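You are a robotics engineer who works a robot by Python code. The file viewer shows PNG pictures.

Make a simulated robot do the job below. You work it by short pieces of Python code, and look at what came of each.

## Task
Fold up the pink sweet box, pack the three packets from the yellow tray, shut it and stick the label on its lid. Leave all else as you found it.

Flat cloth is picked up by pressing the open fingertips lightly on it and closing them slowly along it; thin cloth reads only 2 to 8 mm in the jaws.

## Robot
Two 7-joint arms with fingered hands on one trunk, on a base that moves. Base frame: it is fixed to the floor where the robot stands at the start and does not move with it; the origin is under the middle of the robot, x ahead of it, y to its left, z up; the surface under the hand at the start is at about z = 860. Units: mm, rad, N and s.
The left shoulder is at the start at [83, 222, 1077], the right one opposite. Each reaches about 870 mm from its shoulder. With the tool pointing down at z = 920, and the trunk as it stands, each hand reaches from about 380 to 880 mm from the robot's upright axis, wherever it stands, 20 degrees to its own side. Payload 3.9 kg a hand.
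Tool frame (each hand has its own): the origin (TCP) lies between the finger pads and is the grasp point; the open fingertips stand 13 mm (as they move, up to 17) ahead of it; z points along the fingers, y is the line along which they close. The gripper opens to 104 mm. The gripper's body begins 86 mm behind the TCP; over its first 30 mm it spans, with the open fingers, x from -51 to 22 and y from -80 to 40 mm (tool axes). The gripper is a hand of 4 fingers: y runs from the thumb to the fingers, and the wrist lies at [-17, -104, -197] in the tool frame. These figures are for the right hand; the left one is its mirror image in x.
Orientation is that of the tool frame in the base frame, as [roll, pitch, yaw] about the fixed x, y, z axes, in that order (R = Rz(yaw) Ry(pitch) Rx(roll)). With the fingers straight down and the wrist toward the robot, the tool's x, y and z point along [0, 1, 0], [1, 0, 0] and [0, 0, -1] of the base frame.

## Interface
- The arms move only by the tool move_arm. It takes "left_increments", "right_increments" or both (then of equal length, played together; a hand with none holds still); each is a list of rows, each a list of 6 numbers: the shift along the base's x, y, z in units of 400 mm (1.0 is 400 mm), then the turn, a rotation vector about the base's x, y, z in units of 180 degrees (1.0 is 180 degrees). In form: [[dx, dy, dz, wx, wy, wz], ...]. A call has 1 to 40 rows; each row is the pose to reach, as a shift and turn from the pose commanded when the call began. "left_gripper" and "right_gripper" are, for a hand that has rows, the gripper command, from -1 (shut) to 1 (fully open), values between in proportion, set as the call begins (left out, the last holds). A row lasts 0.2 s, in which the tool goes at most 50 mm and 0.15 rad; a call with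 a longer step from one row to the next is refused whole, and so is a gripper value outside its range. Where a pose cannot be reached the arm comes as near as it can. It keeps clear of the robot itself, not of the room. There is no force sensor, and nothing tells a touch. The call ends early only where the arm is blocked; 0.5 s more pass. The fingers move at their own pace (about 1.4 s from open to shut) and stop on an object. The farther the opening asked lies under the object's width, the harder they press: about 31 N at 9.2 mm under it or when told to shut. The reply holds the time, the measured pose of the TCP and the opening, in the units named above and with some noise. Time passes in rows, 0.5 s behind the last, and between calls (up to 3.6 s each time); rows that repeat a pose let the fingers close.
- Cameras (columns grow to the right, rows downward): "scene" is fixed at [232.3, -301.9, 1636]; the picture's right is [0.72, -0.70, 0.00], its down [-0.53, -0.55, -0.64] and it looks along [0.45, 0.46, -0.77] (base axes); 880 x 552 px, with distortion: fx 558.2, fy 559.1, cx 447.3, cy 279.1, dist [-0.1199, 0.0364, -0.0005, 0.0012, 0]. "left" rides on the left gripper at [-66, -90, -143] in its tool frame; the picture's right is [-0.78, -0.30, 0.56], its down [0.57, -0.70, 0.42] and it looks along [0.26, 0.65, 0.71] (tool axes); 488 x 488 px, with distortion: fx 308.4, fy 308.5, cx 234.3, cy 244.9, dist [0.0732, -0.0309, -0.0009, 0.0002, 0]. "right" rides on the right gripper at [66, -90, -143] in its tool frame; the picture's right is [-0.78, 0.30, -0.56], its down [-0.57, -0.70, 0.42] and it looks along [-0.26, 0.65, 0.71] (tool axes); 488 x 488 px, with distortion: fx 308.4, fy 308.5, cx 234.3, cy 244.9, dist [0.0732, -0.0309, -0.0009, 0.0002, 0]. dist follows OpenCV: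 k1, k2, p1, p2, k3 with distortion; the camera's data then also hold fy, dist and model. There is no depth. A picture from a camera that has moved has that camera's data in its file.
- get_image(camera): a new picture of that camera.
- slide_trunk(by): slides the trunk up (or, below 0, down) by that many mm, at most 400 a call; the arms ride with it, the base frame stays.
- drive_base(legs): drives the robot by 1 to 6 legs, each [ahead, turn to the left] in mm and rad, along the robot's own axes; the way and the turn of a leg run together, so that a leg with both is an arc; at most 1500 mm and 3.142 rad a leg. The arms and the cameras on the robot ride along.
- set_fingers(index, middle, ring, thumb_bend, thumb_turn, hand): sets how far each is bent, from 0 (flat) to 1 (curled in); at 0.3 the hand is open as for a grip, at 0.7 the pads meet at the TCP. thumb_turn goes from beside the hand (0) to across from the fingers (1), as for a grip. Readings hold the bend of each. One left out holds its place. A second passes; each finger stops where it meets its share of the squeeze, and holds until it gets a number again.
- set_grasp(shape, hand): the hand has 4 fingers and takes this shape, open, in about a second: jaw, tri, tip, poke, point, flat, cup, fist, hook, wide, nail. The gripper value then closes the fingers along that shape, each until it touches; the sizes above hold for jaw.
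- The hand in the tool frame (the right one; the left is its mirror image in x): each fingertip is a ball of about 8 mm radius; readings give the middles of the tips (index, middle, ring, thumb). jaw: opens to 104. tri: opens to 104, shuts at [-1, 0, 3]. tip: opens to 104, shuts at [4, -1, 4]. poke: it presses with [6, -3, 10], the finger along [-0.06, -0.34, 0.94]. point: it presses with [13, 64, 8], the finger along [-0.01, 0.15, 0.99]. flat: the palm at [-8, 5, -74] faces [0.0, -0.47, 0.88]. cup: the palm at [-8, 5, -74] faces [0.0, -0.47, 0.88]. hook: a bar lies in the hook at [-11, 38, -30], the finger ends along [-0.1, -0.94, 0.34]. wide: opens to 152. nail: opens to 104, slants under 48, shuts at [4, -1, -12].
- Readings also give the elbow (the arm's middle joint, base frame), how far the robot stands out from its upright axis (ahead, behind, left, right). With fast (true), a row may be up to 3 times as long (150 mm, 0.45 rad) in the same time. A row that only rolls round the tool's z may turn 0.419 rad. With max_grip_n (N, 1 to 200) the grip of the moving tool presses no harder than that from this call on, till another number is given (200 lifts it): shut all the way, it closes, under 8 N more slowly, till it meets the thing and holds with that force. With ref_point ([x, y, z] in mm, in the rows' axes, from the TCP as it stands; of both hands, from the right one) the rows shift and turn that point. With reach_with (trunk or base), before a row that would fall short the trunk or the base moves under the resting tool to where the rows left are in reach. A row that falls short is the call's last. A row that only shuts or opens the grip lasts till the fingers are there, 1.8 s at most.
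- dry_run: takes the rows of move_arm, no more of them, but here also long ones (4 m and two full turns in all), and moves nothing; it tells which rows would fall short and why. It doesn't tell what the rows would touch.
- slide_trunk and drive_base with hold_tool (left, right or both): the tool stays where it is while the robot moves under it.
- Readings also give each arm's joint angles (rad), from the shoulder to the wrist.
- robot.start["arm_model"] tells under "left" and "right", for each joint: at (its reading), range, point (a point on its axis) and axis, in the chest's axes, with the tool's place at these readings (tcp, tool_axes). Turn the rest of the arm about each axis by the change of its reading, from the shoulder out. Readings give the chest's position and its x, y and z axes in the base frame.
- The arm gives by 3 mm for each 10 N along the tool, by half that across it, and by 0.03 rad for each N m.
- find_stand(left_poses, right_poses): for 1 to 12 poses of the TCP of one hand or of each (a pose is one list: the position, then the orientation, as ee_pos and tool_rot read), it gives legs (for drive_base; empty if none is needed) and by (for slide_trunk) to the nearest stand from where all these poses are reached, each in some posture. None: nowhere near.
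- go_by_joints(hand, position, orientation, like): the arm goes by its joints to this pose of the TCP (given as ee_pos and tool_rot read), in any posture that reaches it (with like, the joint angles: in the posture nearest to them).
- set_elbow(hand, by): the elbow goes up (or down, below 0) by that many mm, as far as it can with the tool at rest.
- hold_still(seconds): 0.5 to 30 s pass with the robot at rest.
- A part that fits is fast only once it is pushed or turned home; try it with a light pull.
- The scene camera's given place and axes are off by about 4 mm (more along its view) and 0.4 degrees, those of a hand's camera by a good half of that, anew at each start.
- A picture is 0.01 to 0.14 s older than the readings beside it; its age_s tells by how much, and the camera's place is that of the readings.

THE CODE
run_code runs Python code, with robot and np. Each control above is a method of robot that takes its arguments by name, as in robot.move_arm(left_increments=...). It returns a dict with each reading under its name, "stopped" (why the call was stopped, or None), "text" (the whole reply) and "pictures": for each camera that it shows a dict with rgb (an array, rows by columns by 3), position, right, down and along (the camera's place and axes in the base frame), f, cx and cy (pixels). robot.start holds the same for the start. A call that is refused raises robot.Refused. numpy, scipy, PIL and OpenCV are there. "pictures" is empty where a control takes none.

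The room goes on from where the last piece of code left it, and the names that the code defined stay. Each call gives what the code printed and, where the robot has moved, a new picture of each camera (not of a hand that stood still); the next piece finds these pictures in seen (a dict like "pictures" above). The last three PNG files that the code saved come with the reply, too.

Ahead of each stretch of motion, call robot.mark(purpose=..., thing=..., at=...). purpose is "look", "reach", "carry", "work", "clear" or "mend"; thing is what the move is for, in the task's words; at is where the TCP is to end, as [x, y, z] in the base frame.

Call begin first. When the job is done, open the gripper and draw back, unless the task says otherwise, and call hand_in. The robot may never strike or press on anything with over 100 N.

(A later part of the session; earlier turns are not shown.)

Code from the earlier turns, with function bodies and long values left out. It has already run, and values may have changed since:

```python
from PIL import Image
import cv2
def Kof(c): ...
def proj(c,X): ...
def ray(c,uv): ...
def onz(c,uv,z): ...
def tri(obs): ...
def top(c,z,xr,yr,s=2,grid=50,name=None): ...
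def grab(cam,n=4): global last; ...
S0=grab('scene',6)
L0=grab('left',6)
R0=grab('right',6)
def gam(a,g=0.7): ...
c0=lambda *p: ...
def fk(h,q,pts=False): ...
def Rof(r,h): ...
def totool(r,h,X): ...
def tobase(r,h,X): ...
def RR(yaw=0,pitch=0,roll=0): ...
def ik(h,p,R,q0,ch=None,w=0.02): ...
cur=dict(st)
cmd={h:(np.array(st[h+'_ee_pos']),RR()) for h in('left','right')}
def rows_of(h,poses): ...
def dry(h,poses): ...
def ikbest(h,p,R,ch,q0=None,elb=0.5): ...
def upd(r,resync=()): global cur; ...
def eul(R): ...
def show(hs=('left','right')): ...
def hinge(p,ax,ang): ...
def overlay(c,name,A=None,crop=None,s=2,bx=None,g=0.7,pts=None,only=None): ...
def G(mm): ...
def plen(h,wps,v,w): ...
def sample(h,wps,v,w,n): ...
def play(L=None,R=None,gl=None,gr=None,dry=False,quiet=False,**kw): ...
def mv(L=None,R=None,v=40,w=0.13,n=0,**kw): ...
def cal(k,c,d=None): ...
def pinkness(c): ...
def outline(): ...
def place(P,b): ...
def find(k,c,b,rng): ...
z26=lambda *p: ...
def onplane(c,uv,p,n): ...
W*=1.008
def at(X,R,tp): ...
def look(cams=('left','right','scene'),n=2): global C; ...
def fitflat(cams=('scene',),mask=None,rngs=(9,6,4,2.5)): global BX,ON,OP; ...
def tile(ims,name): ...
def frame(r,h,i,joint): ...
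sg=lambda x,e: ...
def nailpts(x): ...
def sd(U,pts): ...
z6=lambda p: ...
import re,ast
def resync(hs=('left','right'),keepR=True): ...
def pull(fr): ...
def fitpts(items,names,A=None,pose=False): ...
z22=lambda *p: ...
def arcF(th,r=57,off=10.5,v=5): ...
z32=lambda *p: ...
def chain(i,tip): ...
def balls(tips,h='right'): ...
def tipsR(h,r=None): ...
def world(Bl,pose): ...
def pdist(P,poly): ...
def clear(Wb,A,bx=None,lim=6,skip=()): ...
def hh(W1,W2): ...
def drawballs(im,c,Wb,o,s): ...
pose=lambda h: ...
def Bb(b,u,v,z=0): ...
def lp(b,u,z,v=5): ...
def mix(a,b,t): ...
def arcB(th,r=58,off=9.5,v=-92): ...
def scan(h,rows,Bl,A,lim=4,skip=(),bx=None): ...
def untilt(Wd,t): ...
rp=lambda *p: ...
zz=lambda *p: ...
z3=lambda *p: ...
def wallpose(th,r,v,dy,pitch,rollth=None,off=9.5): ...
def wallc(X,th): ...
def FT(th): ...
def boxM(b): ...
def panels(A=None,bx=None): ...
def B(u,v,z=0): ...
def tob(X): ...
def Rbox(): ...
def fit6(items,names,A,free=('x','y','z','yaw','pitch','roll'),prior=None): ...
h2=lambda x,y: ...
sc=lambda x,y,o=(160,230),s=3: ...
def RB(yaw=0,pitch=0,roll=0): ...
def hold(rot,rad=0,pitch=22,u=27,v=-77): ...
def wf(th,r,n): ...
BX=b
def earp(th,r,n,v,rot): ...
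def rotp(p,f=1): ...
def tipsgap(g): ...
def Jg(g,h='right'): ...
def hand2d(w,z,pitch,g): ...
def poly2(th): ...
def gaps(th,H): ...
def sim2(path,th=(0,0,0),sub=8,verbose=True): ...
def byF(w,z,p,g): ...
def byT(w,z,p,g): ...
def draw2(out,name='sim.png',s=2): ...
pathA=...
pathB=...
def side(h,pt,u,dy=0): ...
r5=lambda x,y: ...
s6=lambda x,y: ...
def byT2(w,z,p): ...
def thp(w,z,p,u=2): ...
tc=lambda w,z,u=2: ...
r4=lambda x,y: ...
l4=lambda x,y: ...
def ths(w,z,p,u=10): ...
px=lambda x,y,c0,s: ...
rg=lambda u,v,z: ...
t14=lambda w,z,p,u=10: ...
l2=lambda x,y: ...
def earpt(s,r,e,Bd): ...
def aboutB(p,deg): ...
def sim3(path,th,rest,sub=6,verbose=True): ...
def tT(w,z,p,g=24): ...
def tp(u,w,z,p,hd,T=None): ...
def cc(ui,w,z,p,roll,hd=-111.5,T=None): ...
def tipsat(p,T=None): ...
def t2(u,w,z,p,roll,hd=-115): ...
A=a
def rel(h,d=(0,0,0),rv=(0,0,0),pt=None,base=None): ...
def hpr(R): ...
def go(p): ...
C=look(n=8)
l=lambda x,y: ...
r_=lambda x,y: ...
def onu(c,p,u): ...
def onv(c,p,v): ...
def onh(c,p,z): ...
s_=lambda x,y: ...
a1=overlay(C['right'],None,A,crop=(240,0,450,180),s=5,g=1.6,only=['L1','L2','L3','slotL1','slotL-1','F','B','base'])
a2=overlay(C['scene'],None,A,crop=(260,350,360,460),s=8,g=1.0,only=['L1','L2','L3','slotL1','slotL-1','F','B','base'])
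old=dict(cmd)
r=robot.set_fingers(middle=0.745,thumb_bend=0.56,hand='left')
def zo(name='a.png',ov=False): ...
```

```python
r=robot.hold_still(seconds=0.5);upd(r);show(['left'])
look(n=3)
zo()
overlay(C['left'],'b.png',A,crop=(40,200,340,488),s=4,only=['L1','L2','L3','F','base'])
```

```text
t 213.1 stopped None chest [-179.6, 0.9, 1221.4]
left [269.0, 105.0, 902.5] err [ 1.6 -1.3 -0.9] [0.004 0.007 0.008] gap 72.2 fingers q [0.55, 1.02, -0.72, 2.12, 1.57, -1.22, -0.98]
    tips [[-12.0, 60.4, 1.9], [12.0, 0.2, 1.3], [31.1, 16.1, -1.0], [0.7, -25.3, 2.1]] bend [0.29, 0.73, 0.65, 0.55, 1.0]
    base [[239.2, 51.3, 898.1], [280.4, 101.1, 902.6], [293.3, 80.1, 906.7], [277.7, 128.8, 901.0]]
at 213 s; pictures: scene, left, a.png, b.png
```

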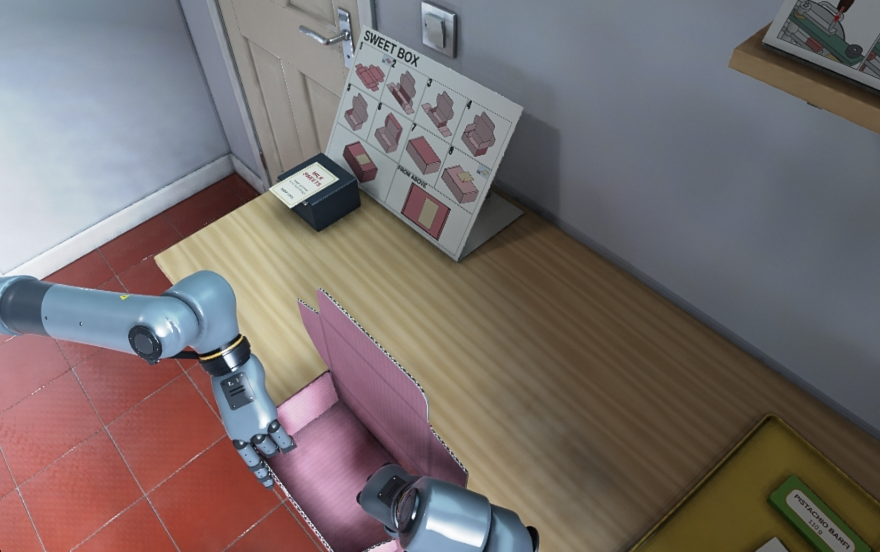

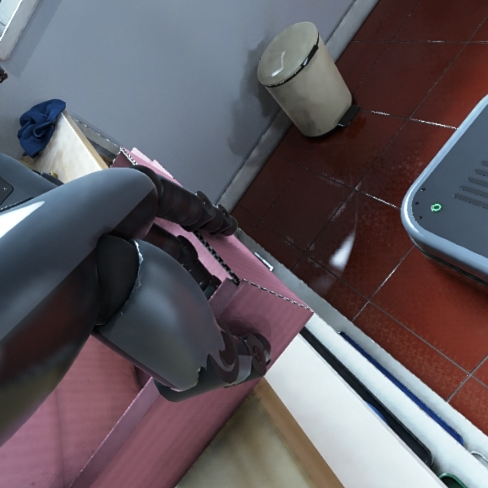

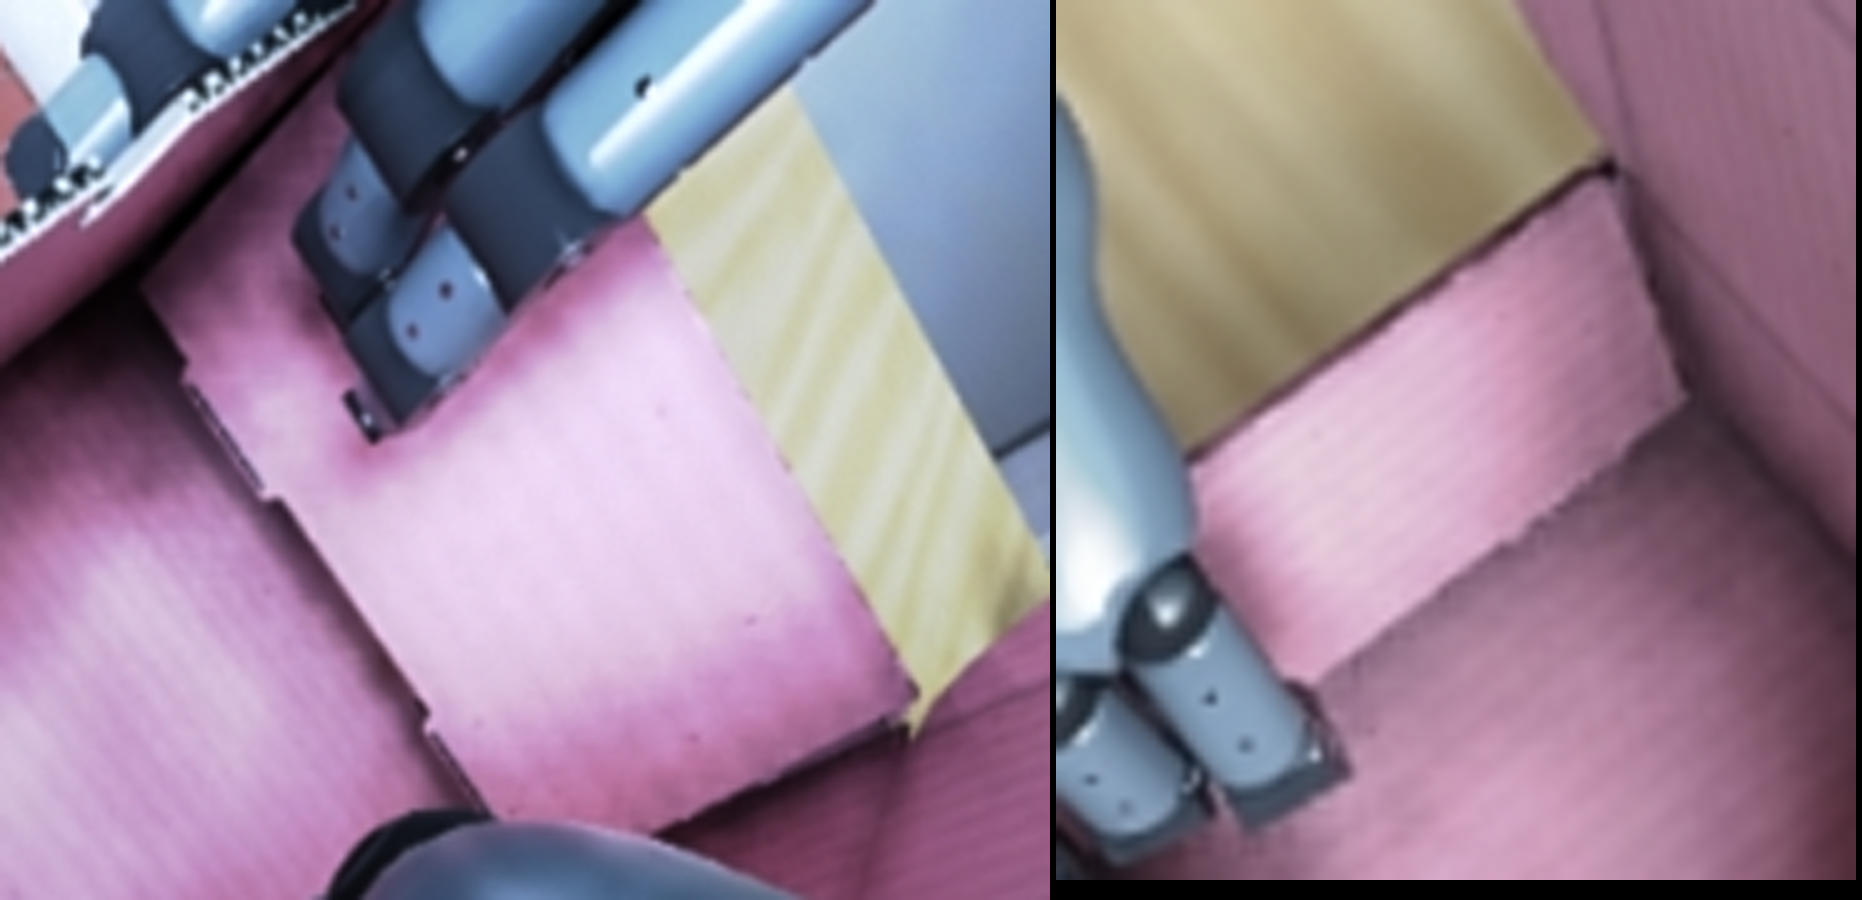

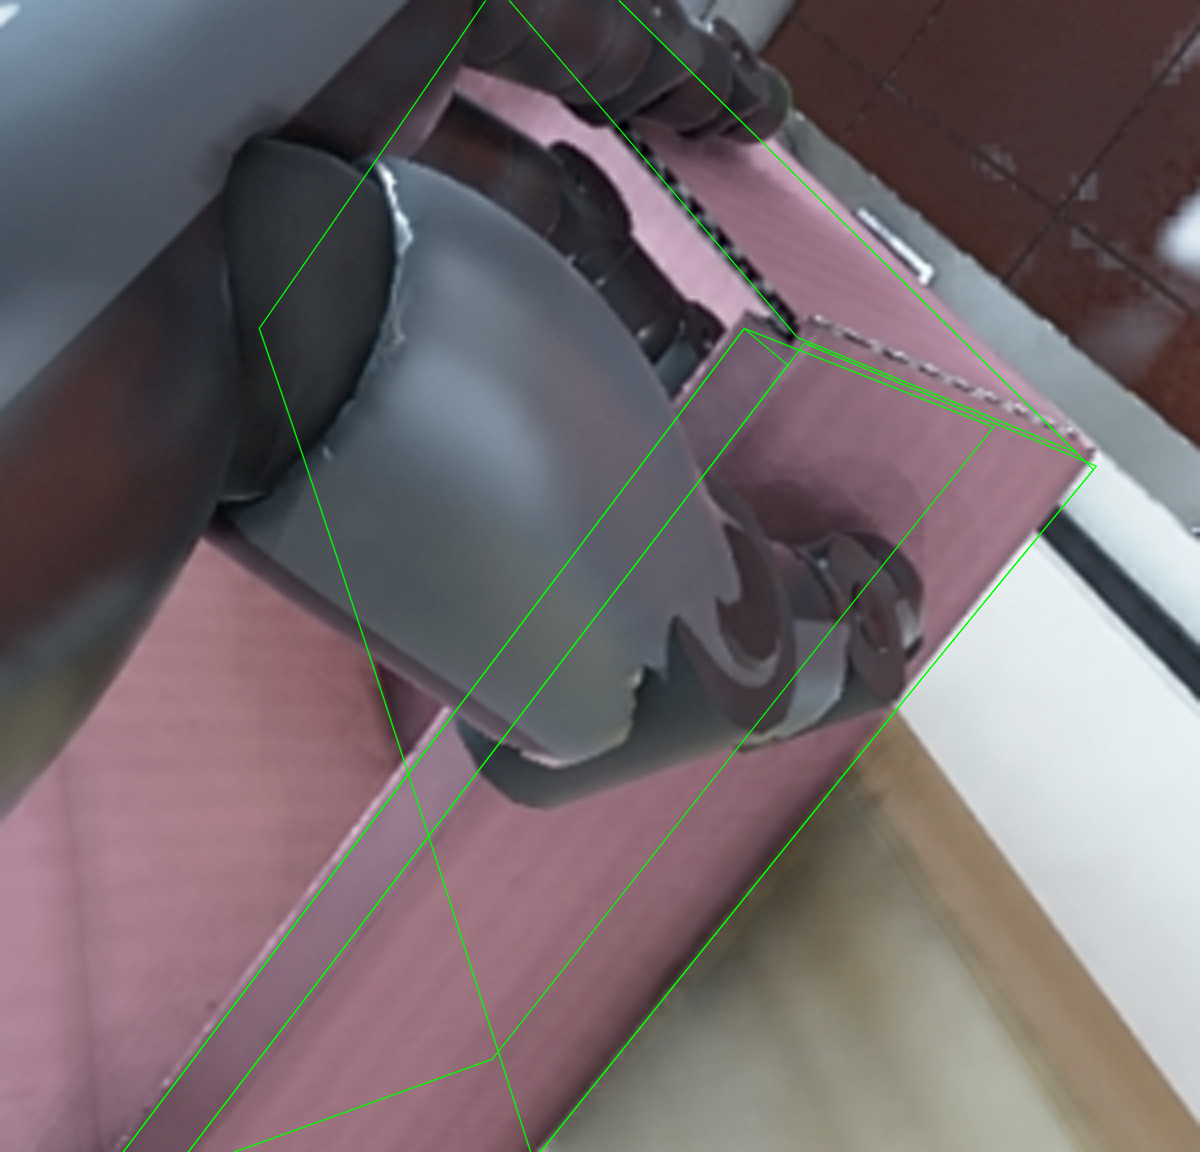

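```python
ims=[overlay(L0,None,None,crop=(340,305,390,365),s=12,g=1),overlay(L0,None,None,crop=(385,385,435,445),s=12,g=1),overlay(S0,None,None,crop=(530,510,580,552),s=12,g=1)]
tile(ims,'a.png')
C['right']=cal('right',grab('right',8))
ims=[overlay(C['right'],None,None,crop=(260,50,320,115),s=14,g=1.3),overlay(C['right'],None,None,crop=(305,120,365,185),s=14,g=1.3)]
tile(ims,'b.png')
print(C['right']['position'],tob(C['right']['position']))
```

```text
[ 263.06085911 -185.78445666 1020.0567768 ] [[ -52.2 -192.8  157.7]]
at 213 s; pictures: a.png, b.png
```

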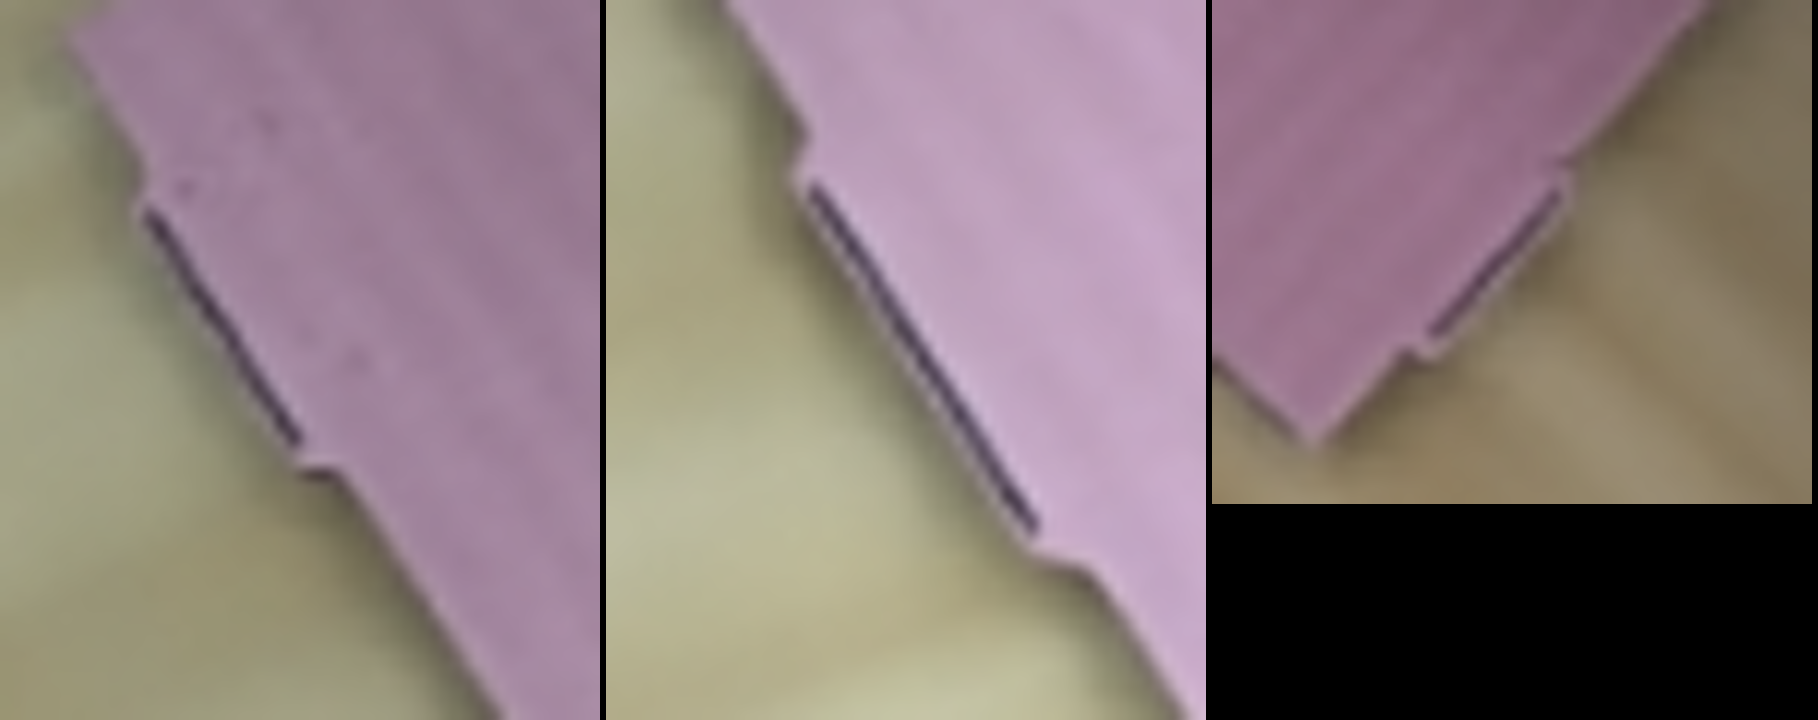

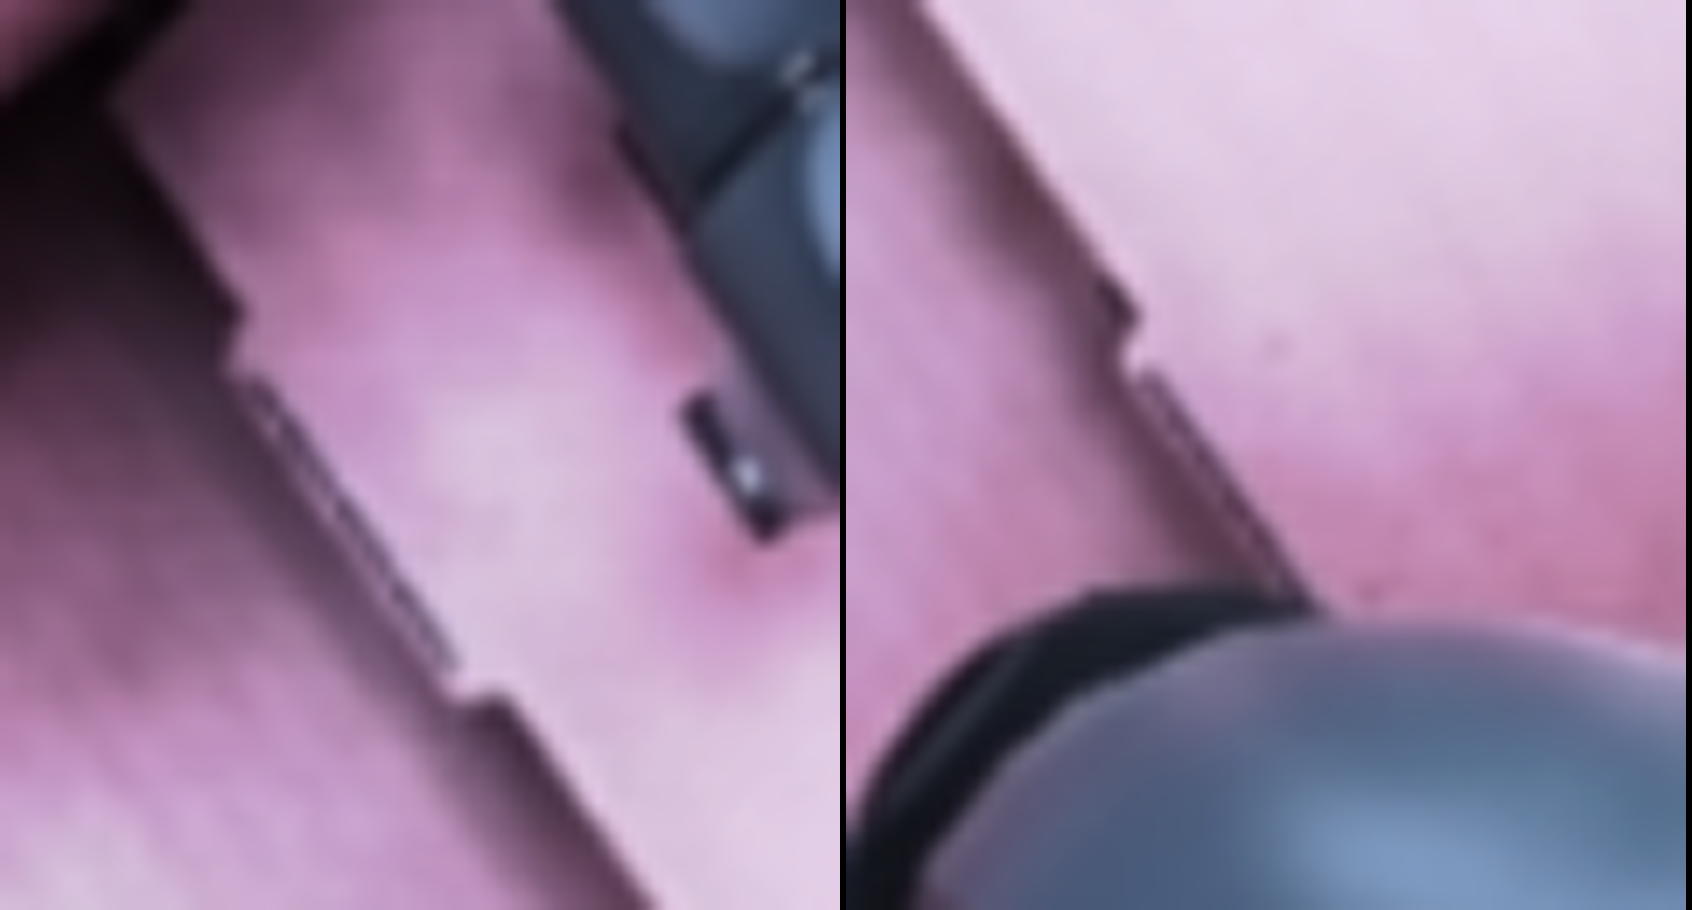

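```python
def rect(c,o,ex,ey,nx,ny,s):
    gx,gy=np.meshgrid(np.arange(nx*s)/s,np.arange(ny*s)/s)
    P=np.array(o,float)+gx.reshape(-1,1)*np.array(ex,float)+gy.reshape(-1,1)*np.array(ey,float)
    q=proj(c,P).astype(np.float32).reshape(ny*s,nx*s,2)
    return cv2.remap(c['rgb'],q[...,0],q[...,1],cv2.INTER_CUBIC)
p=onz(R0,(63,312),862.5);p=np.array(p).reshape(-1);print(p)
a=rect(R0,p+[40,40,0],[0,-1,0],[-1,0,0],80,80,12)
a=cv2.normalize(cv2.cvtColor(a,cv2.COLOR_RGB2GRAY),None,-100,330,cv2.NORM_MINMAX)
a=np.dstack([a]*3)
for i in range(0,80,10):
    cv2.line(a,(i*12,0),(i*12,15),(255,0,0),1);cv2.line(a,(0,i*12),(15,i*12),(255,0,0),1)
Image.fromarray(a).save('a.png')
```

```text
[ 552.08090608 -101.92925362  862.5       ]
at 213 s; pictures: a.png
```

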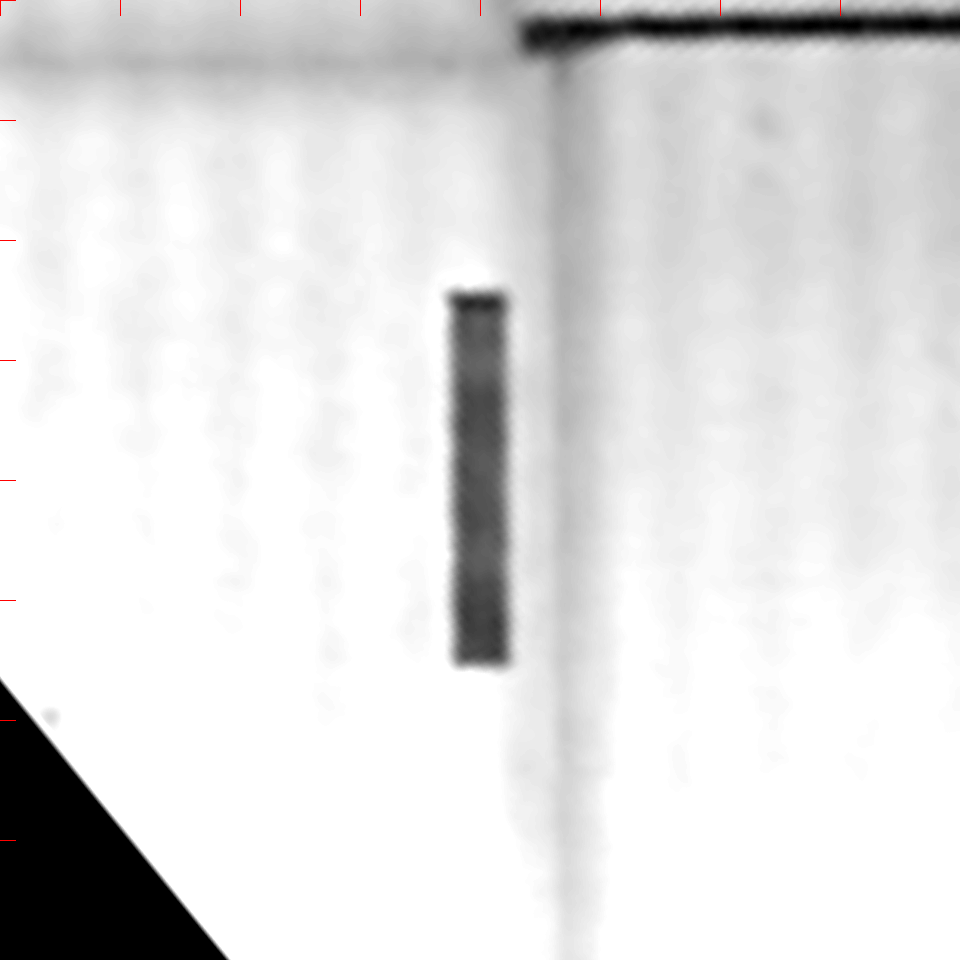

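```python
p=rel('left',(0,4,-2))
play(L=[rel('left',(0,2,-1)),p])
r=robot.set_fingers(thumb_bend=0.62,hand='left');upd(r);show(['left'])
r=robot.hold_still(seconds=0.5);upd(r);show(['left'])
look(n=3)
zo()
overlay(C['left'],'b.png',A,crop=(40,200,340,488),s=4,only=['L1','L2','L3','F','base'])
```

```text
t 214.1 stopped None chest [-179.5, 0.5, 1221.4]
left [268.5, 107.6, 900.7] err [ 1.  -2.7 -0.7] [0.004 0.007 0.005] gap 70.3 fingers q [0.54, 1.03, -0.71, 2.12, 1.58, -1.22, -0.99]
    tips [[-12.4, 60.2, 2.1], [10.8, 0.8, -0.1], [31.1, 16.1, -1.0], [-0.6, -23.7, 3.2]] bend [0.29, 0.73, 0.65, 0.58, 1.0]
    base [[238.2, 54.3, 896.1], [278.4, 103.5, 902.0], [292.7, 82.6, 904.9], [275.7, 130.2, 897.9]]
t 215.4 stopped None chest [-179.6, 0.8, 1221.4]
left [268.7, 109.3, 900.1] err [ 1.2 -1.  -1.3] [0.006 0.008 0.005] gap 63.5 fingers q [0.54, 1.03, -0.71, 2.12, 1.58, -1.22, -1.0]
    tips [[-12.2, 58.2, 3.7], [11.2, 0.5, -0.7], [31.1, 16.1, -1.0], [-1.1, -18.7, 3.4]] bend [0.31, 0.73, 0.65, 0.62, 1.0]
    base [[239.4, 57.8, 893.9], [279.0, 105.3, 902.0], [292.9, 84.3, 904.3], [273.9, 127.4, 897.0]]
t 215.9 stopped None chest [-179.6, 1.0, 1221.4]
left [268.7, 109.1, 900.5] err [ 1.2 -1.2 -0.9] [0.004 0.008 0.004] gap 63.5 fingers q [0.54, 1.03, -0.71, 2.12, 1.58, -1.22, -1.0]
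    tips [[-12.2, 58.2, 3.7], [11.2, 0.4, -2.0], [31.1, 16.1, -1.0], [-2.7, -19.1, 3.0]] bend [0.31, 0.74, 0.65, 0.62, 1.0]
    base [[239.4, 57.6, 894.4], [278.9, 105.2, 903.7], [292.9, 84.1, 904.7], [272.5, 128.0, 897.6]]
at 216 s; pictures: scene, left, a.png, b.png
```

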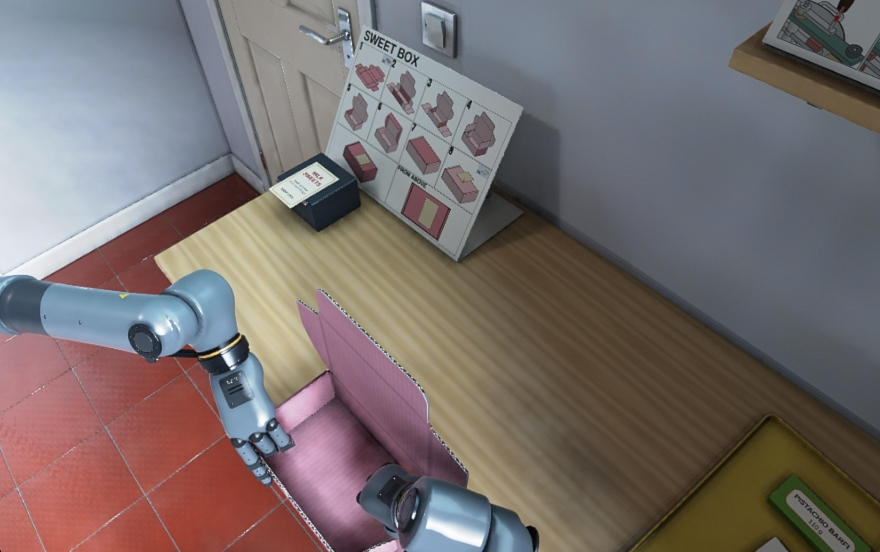

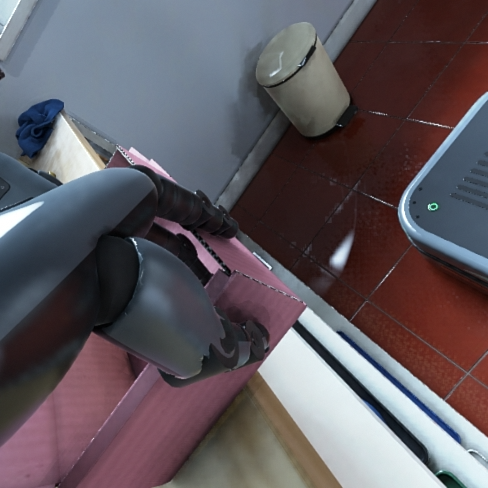

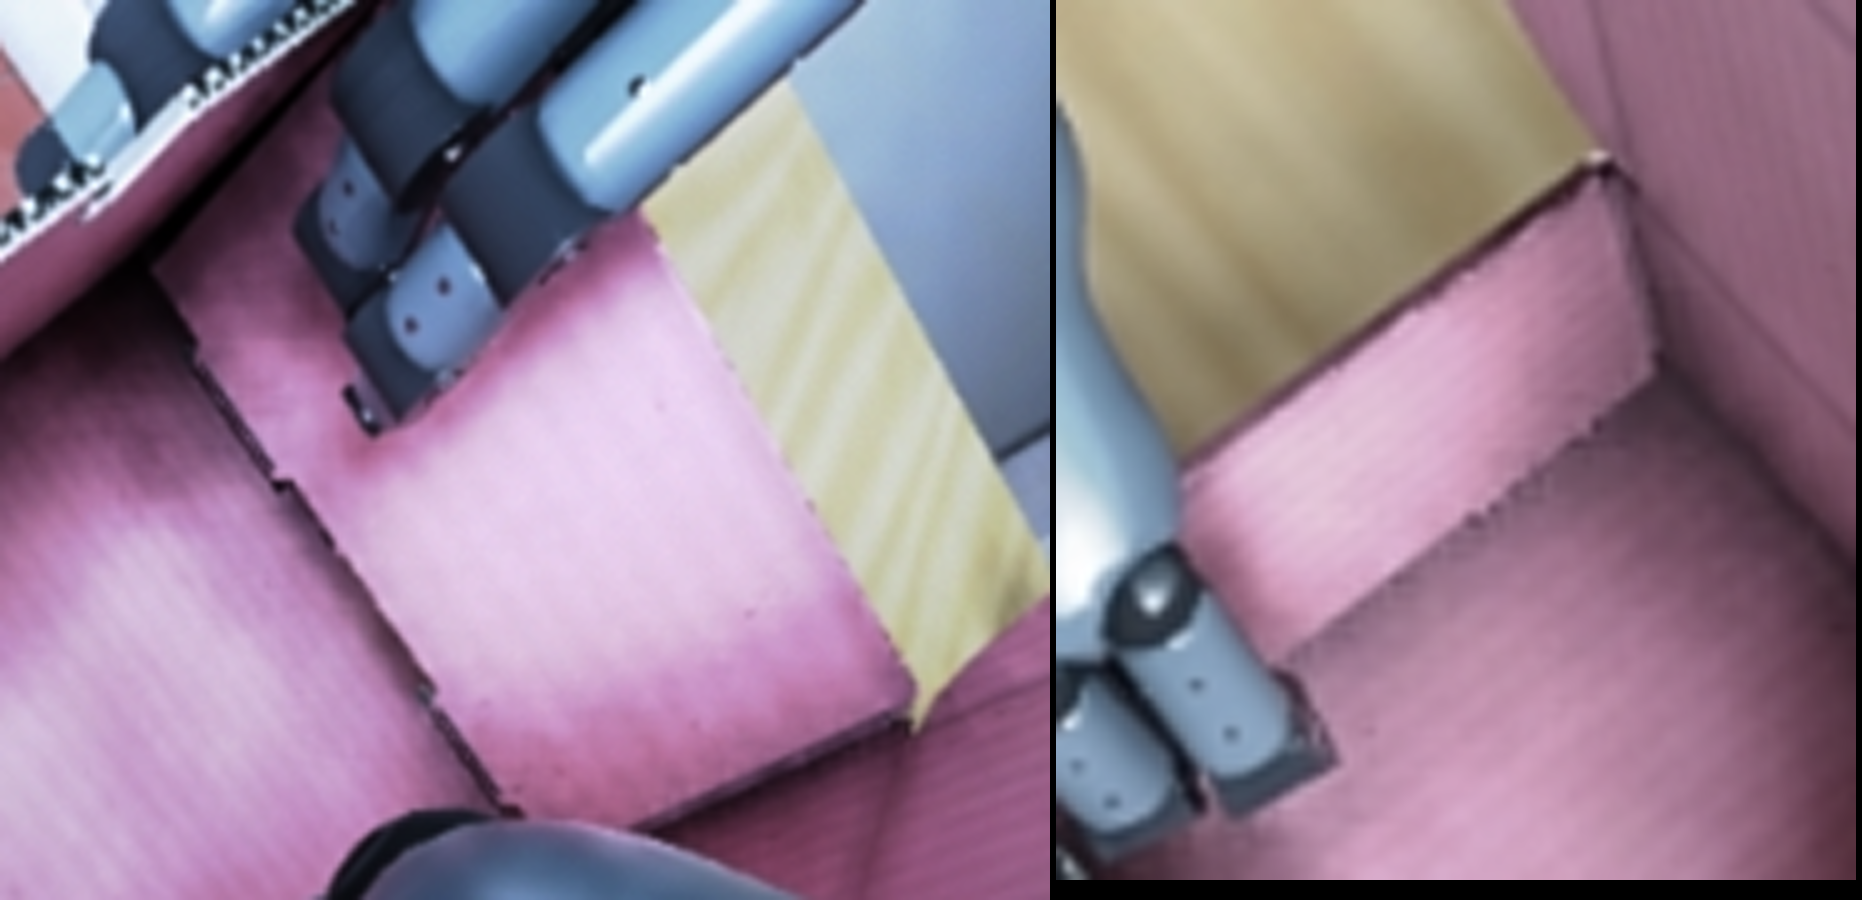

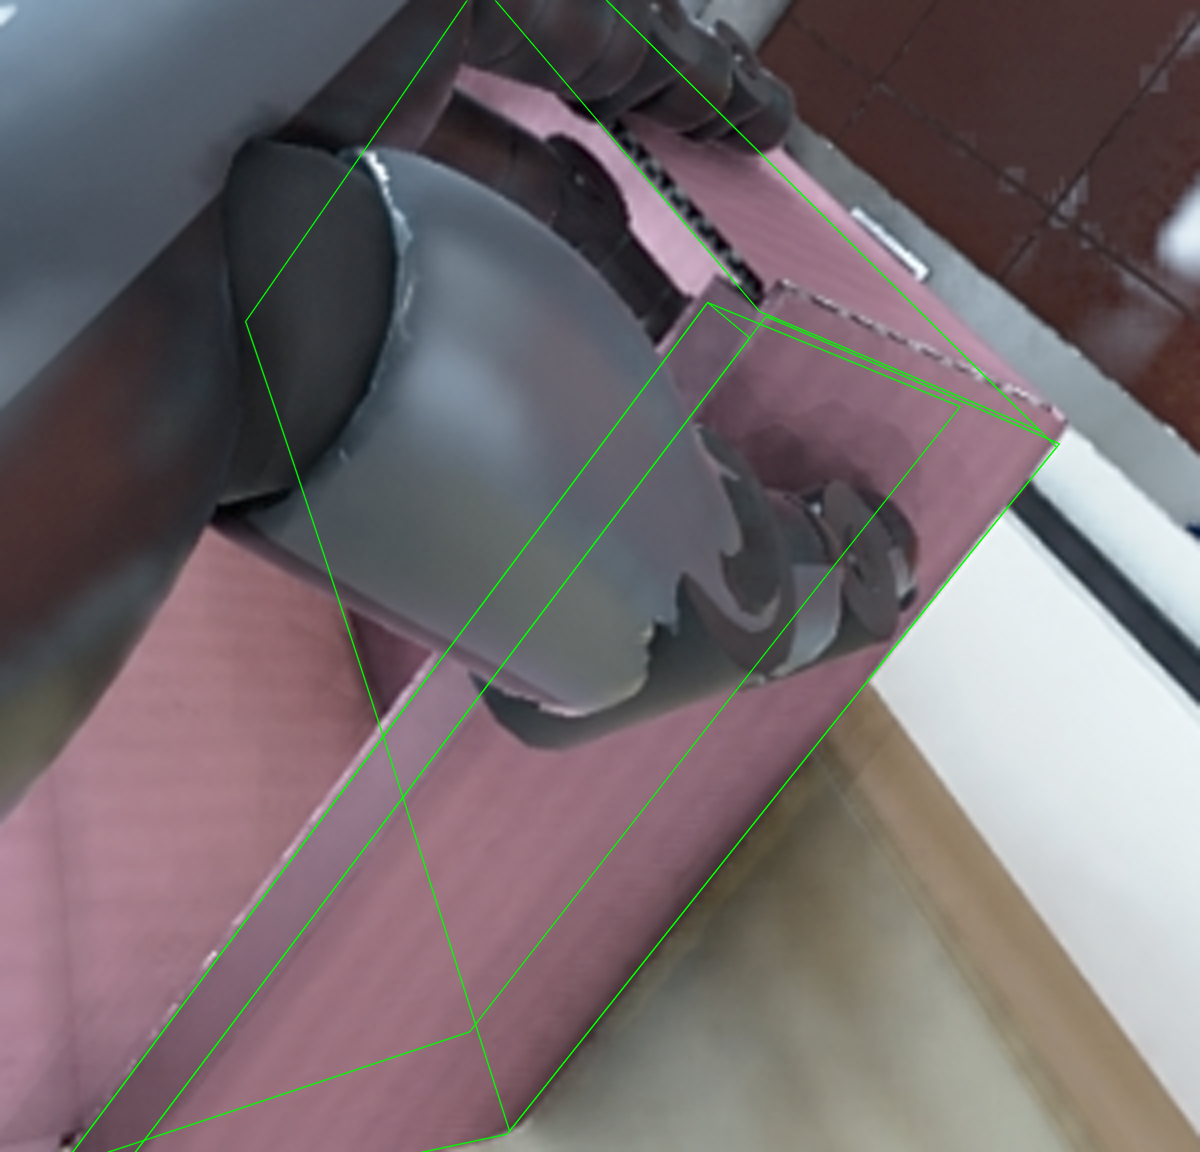

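```python
cl=C['left'];k=(40,200)
it=[(cl,'L1',0,px(1064,424,k,4)),(cl,'L1',1,px(779,284,k,4)),(cl,'L1',3,px(513,1130,k,4)),(cl,'L2',1,px(722,277,k,4))]
a,b=fit6(it,['L1','L2'],A,free=('x','y','z','yaw'),prior={'z':(862.4,1.0),'L1':(91,1)})
ims=[]
for l2 in (a['L2'],90):
    aa=dict(a);aa['L2']=l2;aa['L3']=180-l2
    ims.append(overlay(cl,None,aa,crop=(190,245,260,315),s=12,bx=b,only=['L1','L2','F']))
tile(ims,'a.png')
cr=C['right'];k=(240,0);cs=C['scene'];ks=(260,350)
it2=[(cr,'L3',1,px(153,265,k,5)),(cr,'L3',3,px(914,685,k,5)),(cs,'L3',2,px(1655-1056,372,ks,8)),(cs,'L3',3,px(1600-1056,178,ks,8)),(cs,'L1',2,px(1600-1056,152,ks,8))]
a2,b2=fit6(it+it2,['L1','L2','L3'],A,free=('x','y','z','yaw'),prior={'z':(862.4,1.0),'L1':(91,1)})
ims=[]
for l2 in (a2['L2'],90):
    aa=dict(a2);aa['L3']=a2['L2']+a2['L3']-l2;aa['L2']=l2
    ims.append(overlay(cr,None,aa,crop=(260,30,440,180),s=5,bx=b2,g=1.5,only=['L1','L2','L3','B','base']))
tile(ims,'b.png')
```

```text
{'L1': 90.9, 'L2': 72.2} {'x': 319.1, 'y': 5.8, 'z': 863.1, 'yaw': -0.7, 'pitch': 0.0, 'roll': 0.0} res [0.7 1.5 1.1 0.2]
{'L1': 90.9, 'L2': 57.4, 'L3': 118.7} {'x': 318.9, 'y': 5.8, 'z': 863.1, 'yaw': -0.9, 'pitch': 0.0, 'roll': 0.0} res [0.6 1.8 1.  1.3 1.8 1.  0.3 0.8 0.7]
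at 216 s; pictures: a.png, b.png
```

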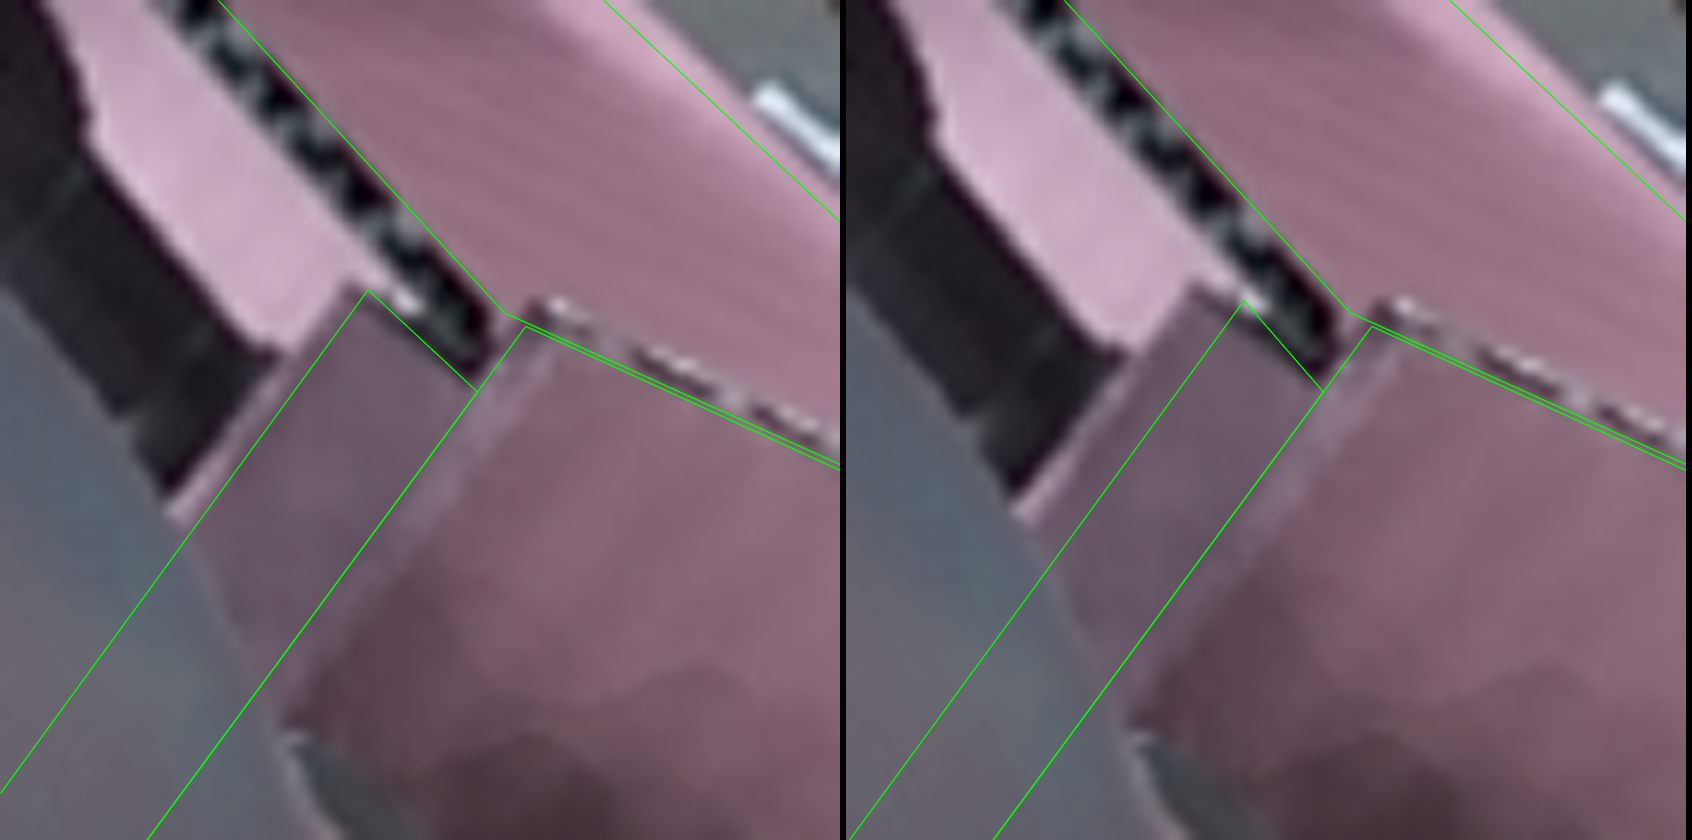

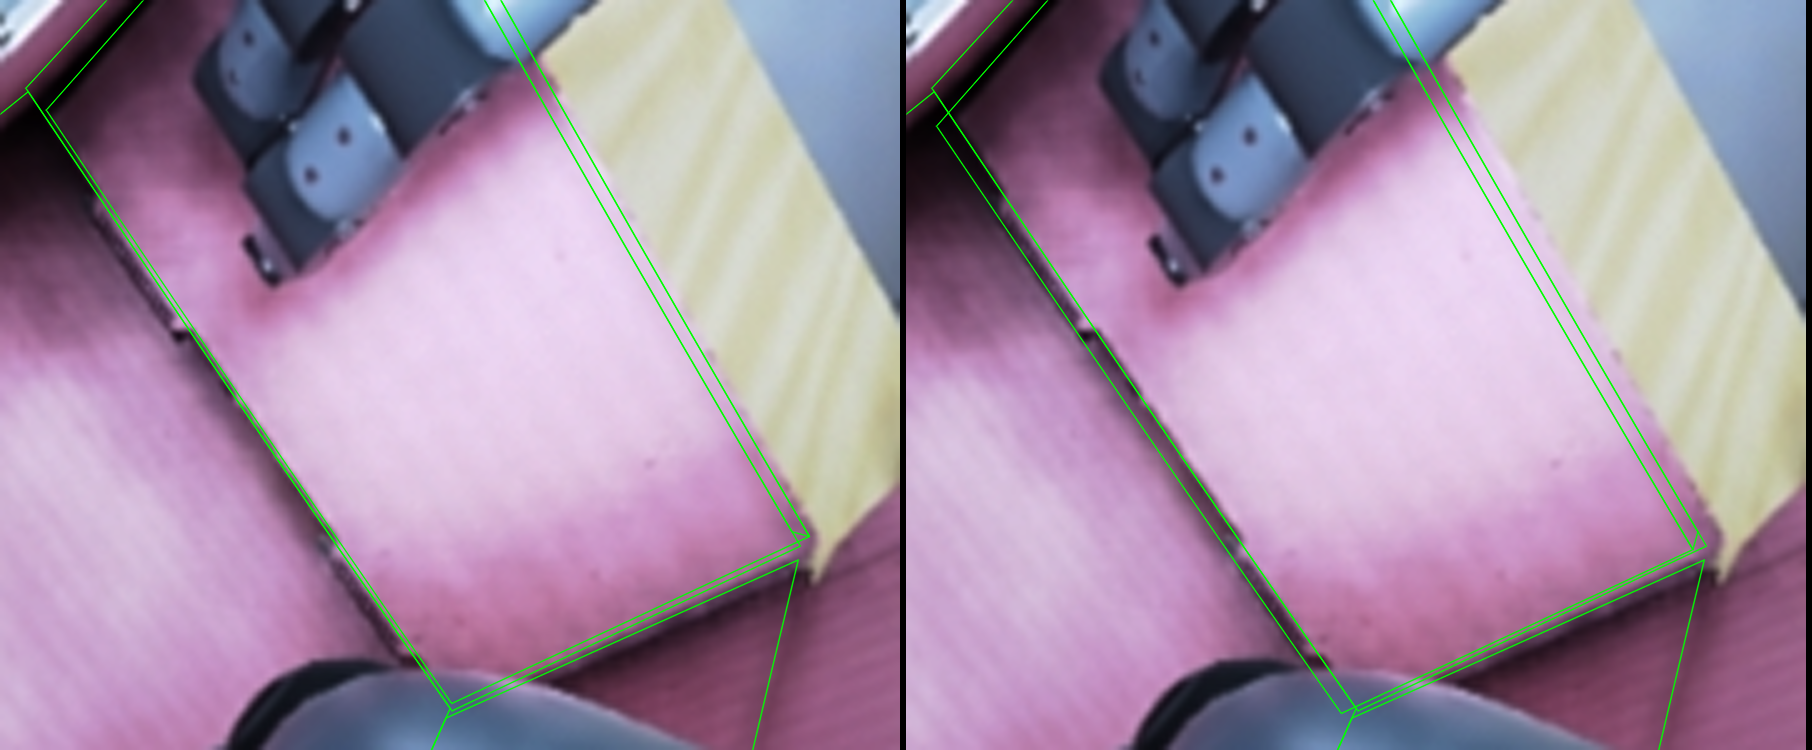

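```python
BX.update(x=319.0,y=5.8,yaw=-0.85);A.update(L1=91,L2=55,L3=121)
print(pathA,pathB)
```

```text
[(np.float64(182.39380447895917), np.float64(-46.77408884062428), 55, 46), (np.float64(149.99293113938484), np.float64(-60.16144601402893), 56, 46), (np.float64(143.99293113938484), np.float64(-29.161446014028932), 56, 46), (np.float64(129.99293113938484), np.float64(2.8385539859710676), 56, 46), (np.float64(111.99293113938485), np.float64(26.838553985971068), 56, 46), (np.float64(89.58535853993513), np.float64(46.458252013392254), 57, 46), (np.float64(67.17121083117208), np.float64(60.085121085304195), 58, 46), (np.float64(46.750614166499744), np.float64(67.71927486100219), 59, 46), (np.float64(28.750614166499737), np.float64(69.71927486100219), 59, 46), (np.float64(7.371448131911981), np.float64(71.0718164087688), 58, 46), (np.float64(-5.1300052576341155), np.float64(71.26637524429327), 55, 46)] [(np.float64(-10.454579235884566), np.float64(71.08992881970337), 48, 46), (np.float64(-14.396264905764765), np.float64(70.12846930576134), 40, 46), (np.float64(-17.392300823369563), np.float64(67.71684044502658), 32, 46), (np.float64(-19.884372557503134), np.float64(64.92144571260295), 24, 46), (np.float64(-21.823974766550148), np.float64(60.81615814975959), 16, 46), (np.float64(-23.173355299776315), np.float64(55.48088250921183), 8, 46), (np.float64(-23.781810497980068), np.float64(48.129134296072706), 2, 46)]
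at 216 s; pictures: none, as the robot has not moved
```

```python
WLf=world(balls(tipsR('left'),'left'),(np.array(cur['left_ee_pos']),Rof(cur,'left')))
ch=np.array(cur['chest position']);q0=np.array(cur['right_joint angles'])
AA=dict(A);AA.update(B=89,lid=0,FR=77,BR=62)
T0=tipsgap(0)
res=[]
for hd in (60,75,90,100):
  for p in (0,15,30,45):
    for ro in (-15,-7,0,8):
      for u in (15,25,35):
        P=at(B(u,W-6,78),RB(hd,p,ro),T0[1])
        Wd=world(Jg(0),P);c=clear(Wd,AA,None,40,skip=('L1','L2','L3','FL','BL'))
        cm=min([v[1] for v in c.values()]+[40]);h_=hh(Wd,WLf)
        if cm>5 and h_[2]>5:
            q,e1,e2,m=ikbest('right',P[0],P[1],ch,q0)
            res.append((hd,p,ro,u,cm,h_,round(e1,1),round(m,2),q.round(2).tolist()))
res.sort(key=lambda x:-min(x[4],x[5][2]))
for x in res[:30]: print(x)
```

```text
(75, 45, 0, 35, 11.8, ('index0', 'palm', 10.2), np.float64(0.0), np.float64(0.8), [0.39, 0.4, -0.67, 1.47, -1.21, 0.63, 1.71])
(75, 30, 0, 35, 10.0, ('index0', 'palm', 10.7), np.float64(0.0), np.float64(0.89), [0.81, 0.7, -1.1, 1.55, -1.16, 0.41, 2.11])
(75, 30, 8, 25, 9.6, ('index0', 'palm', 10.6), np.float64(0.0), np.float64(0.88), [0.83, 0.72, -1.14, 1.54, -1.01, 0.43, 2.12])
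(75, 45, 8, 25, 16.4, ('index0', 'palm', 9.1), np.float64(0.0), np.float64(0.83), [0.4, 0.43, -0.7, 1.48, -1.16, 0.63, 1.82])
(75, 45, 8, 35, 6.4, ('index0', 'palm', 18.8), np.float64(0.0), np.float64(0.82), [0.42, 0.41, -0.69, 1.45, -1.15, 0.64, 1.81])
at 216 s; pictures: none, as the robot has not moved
```

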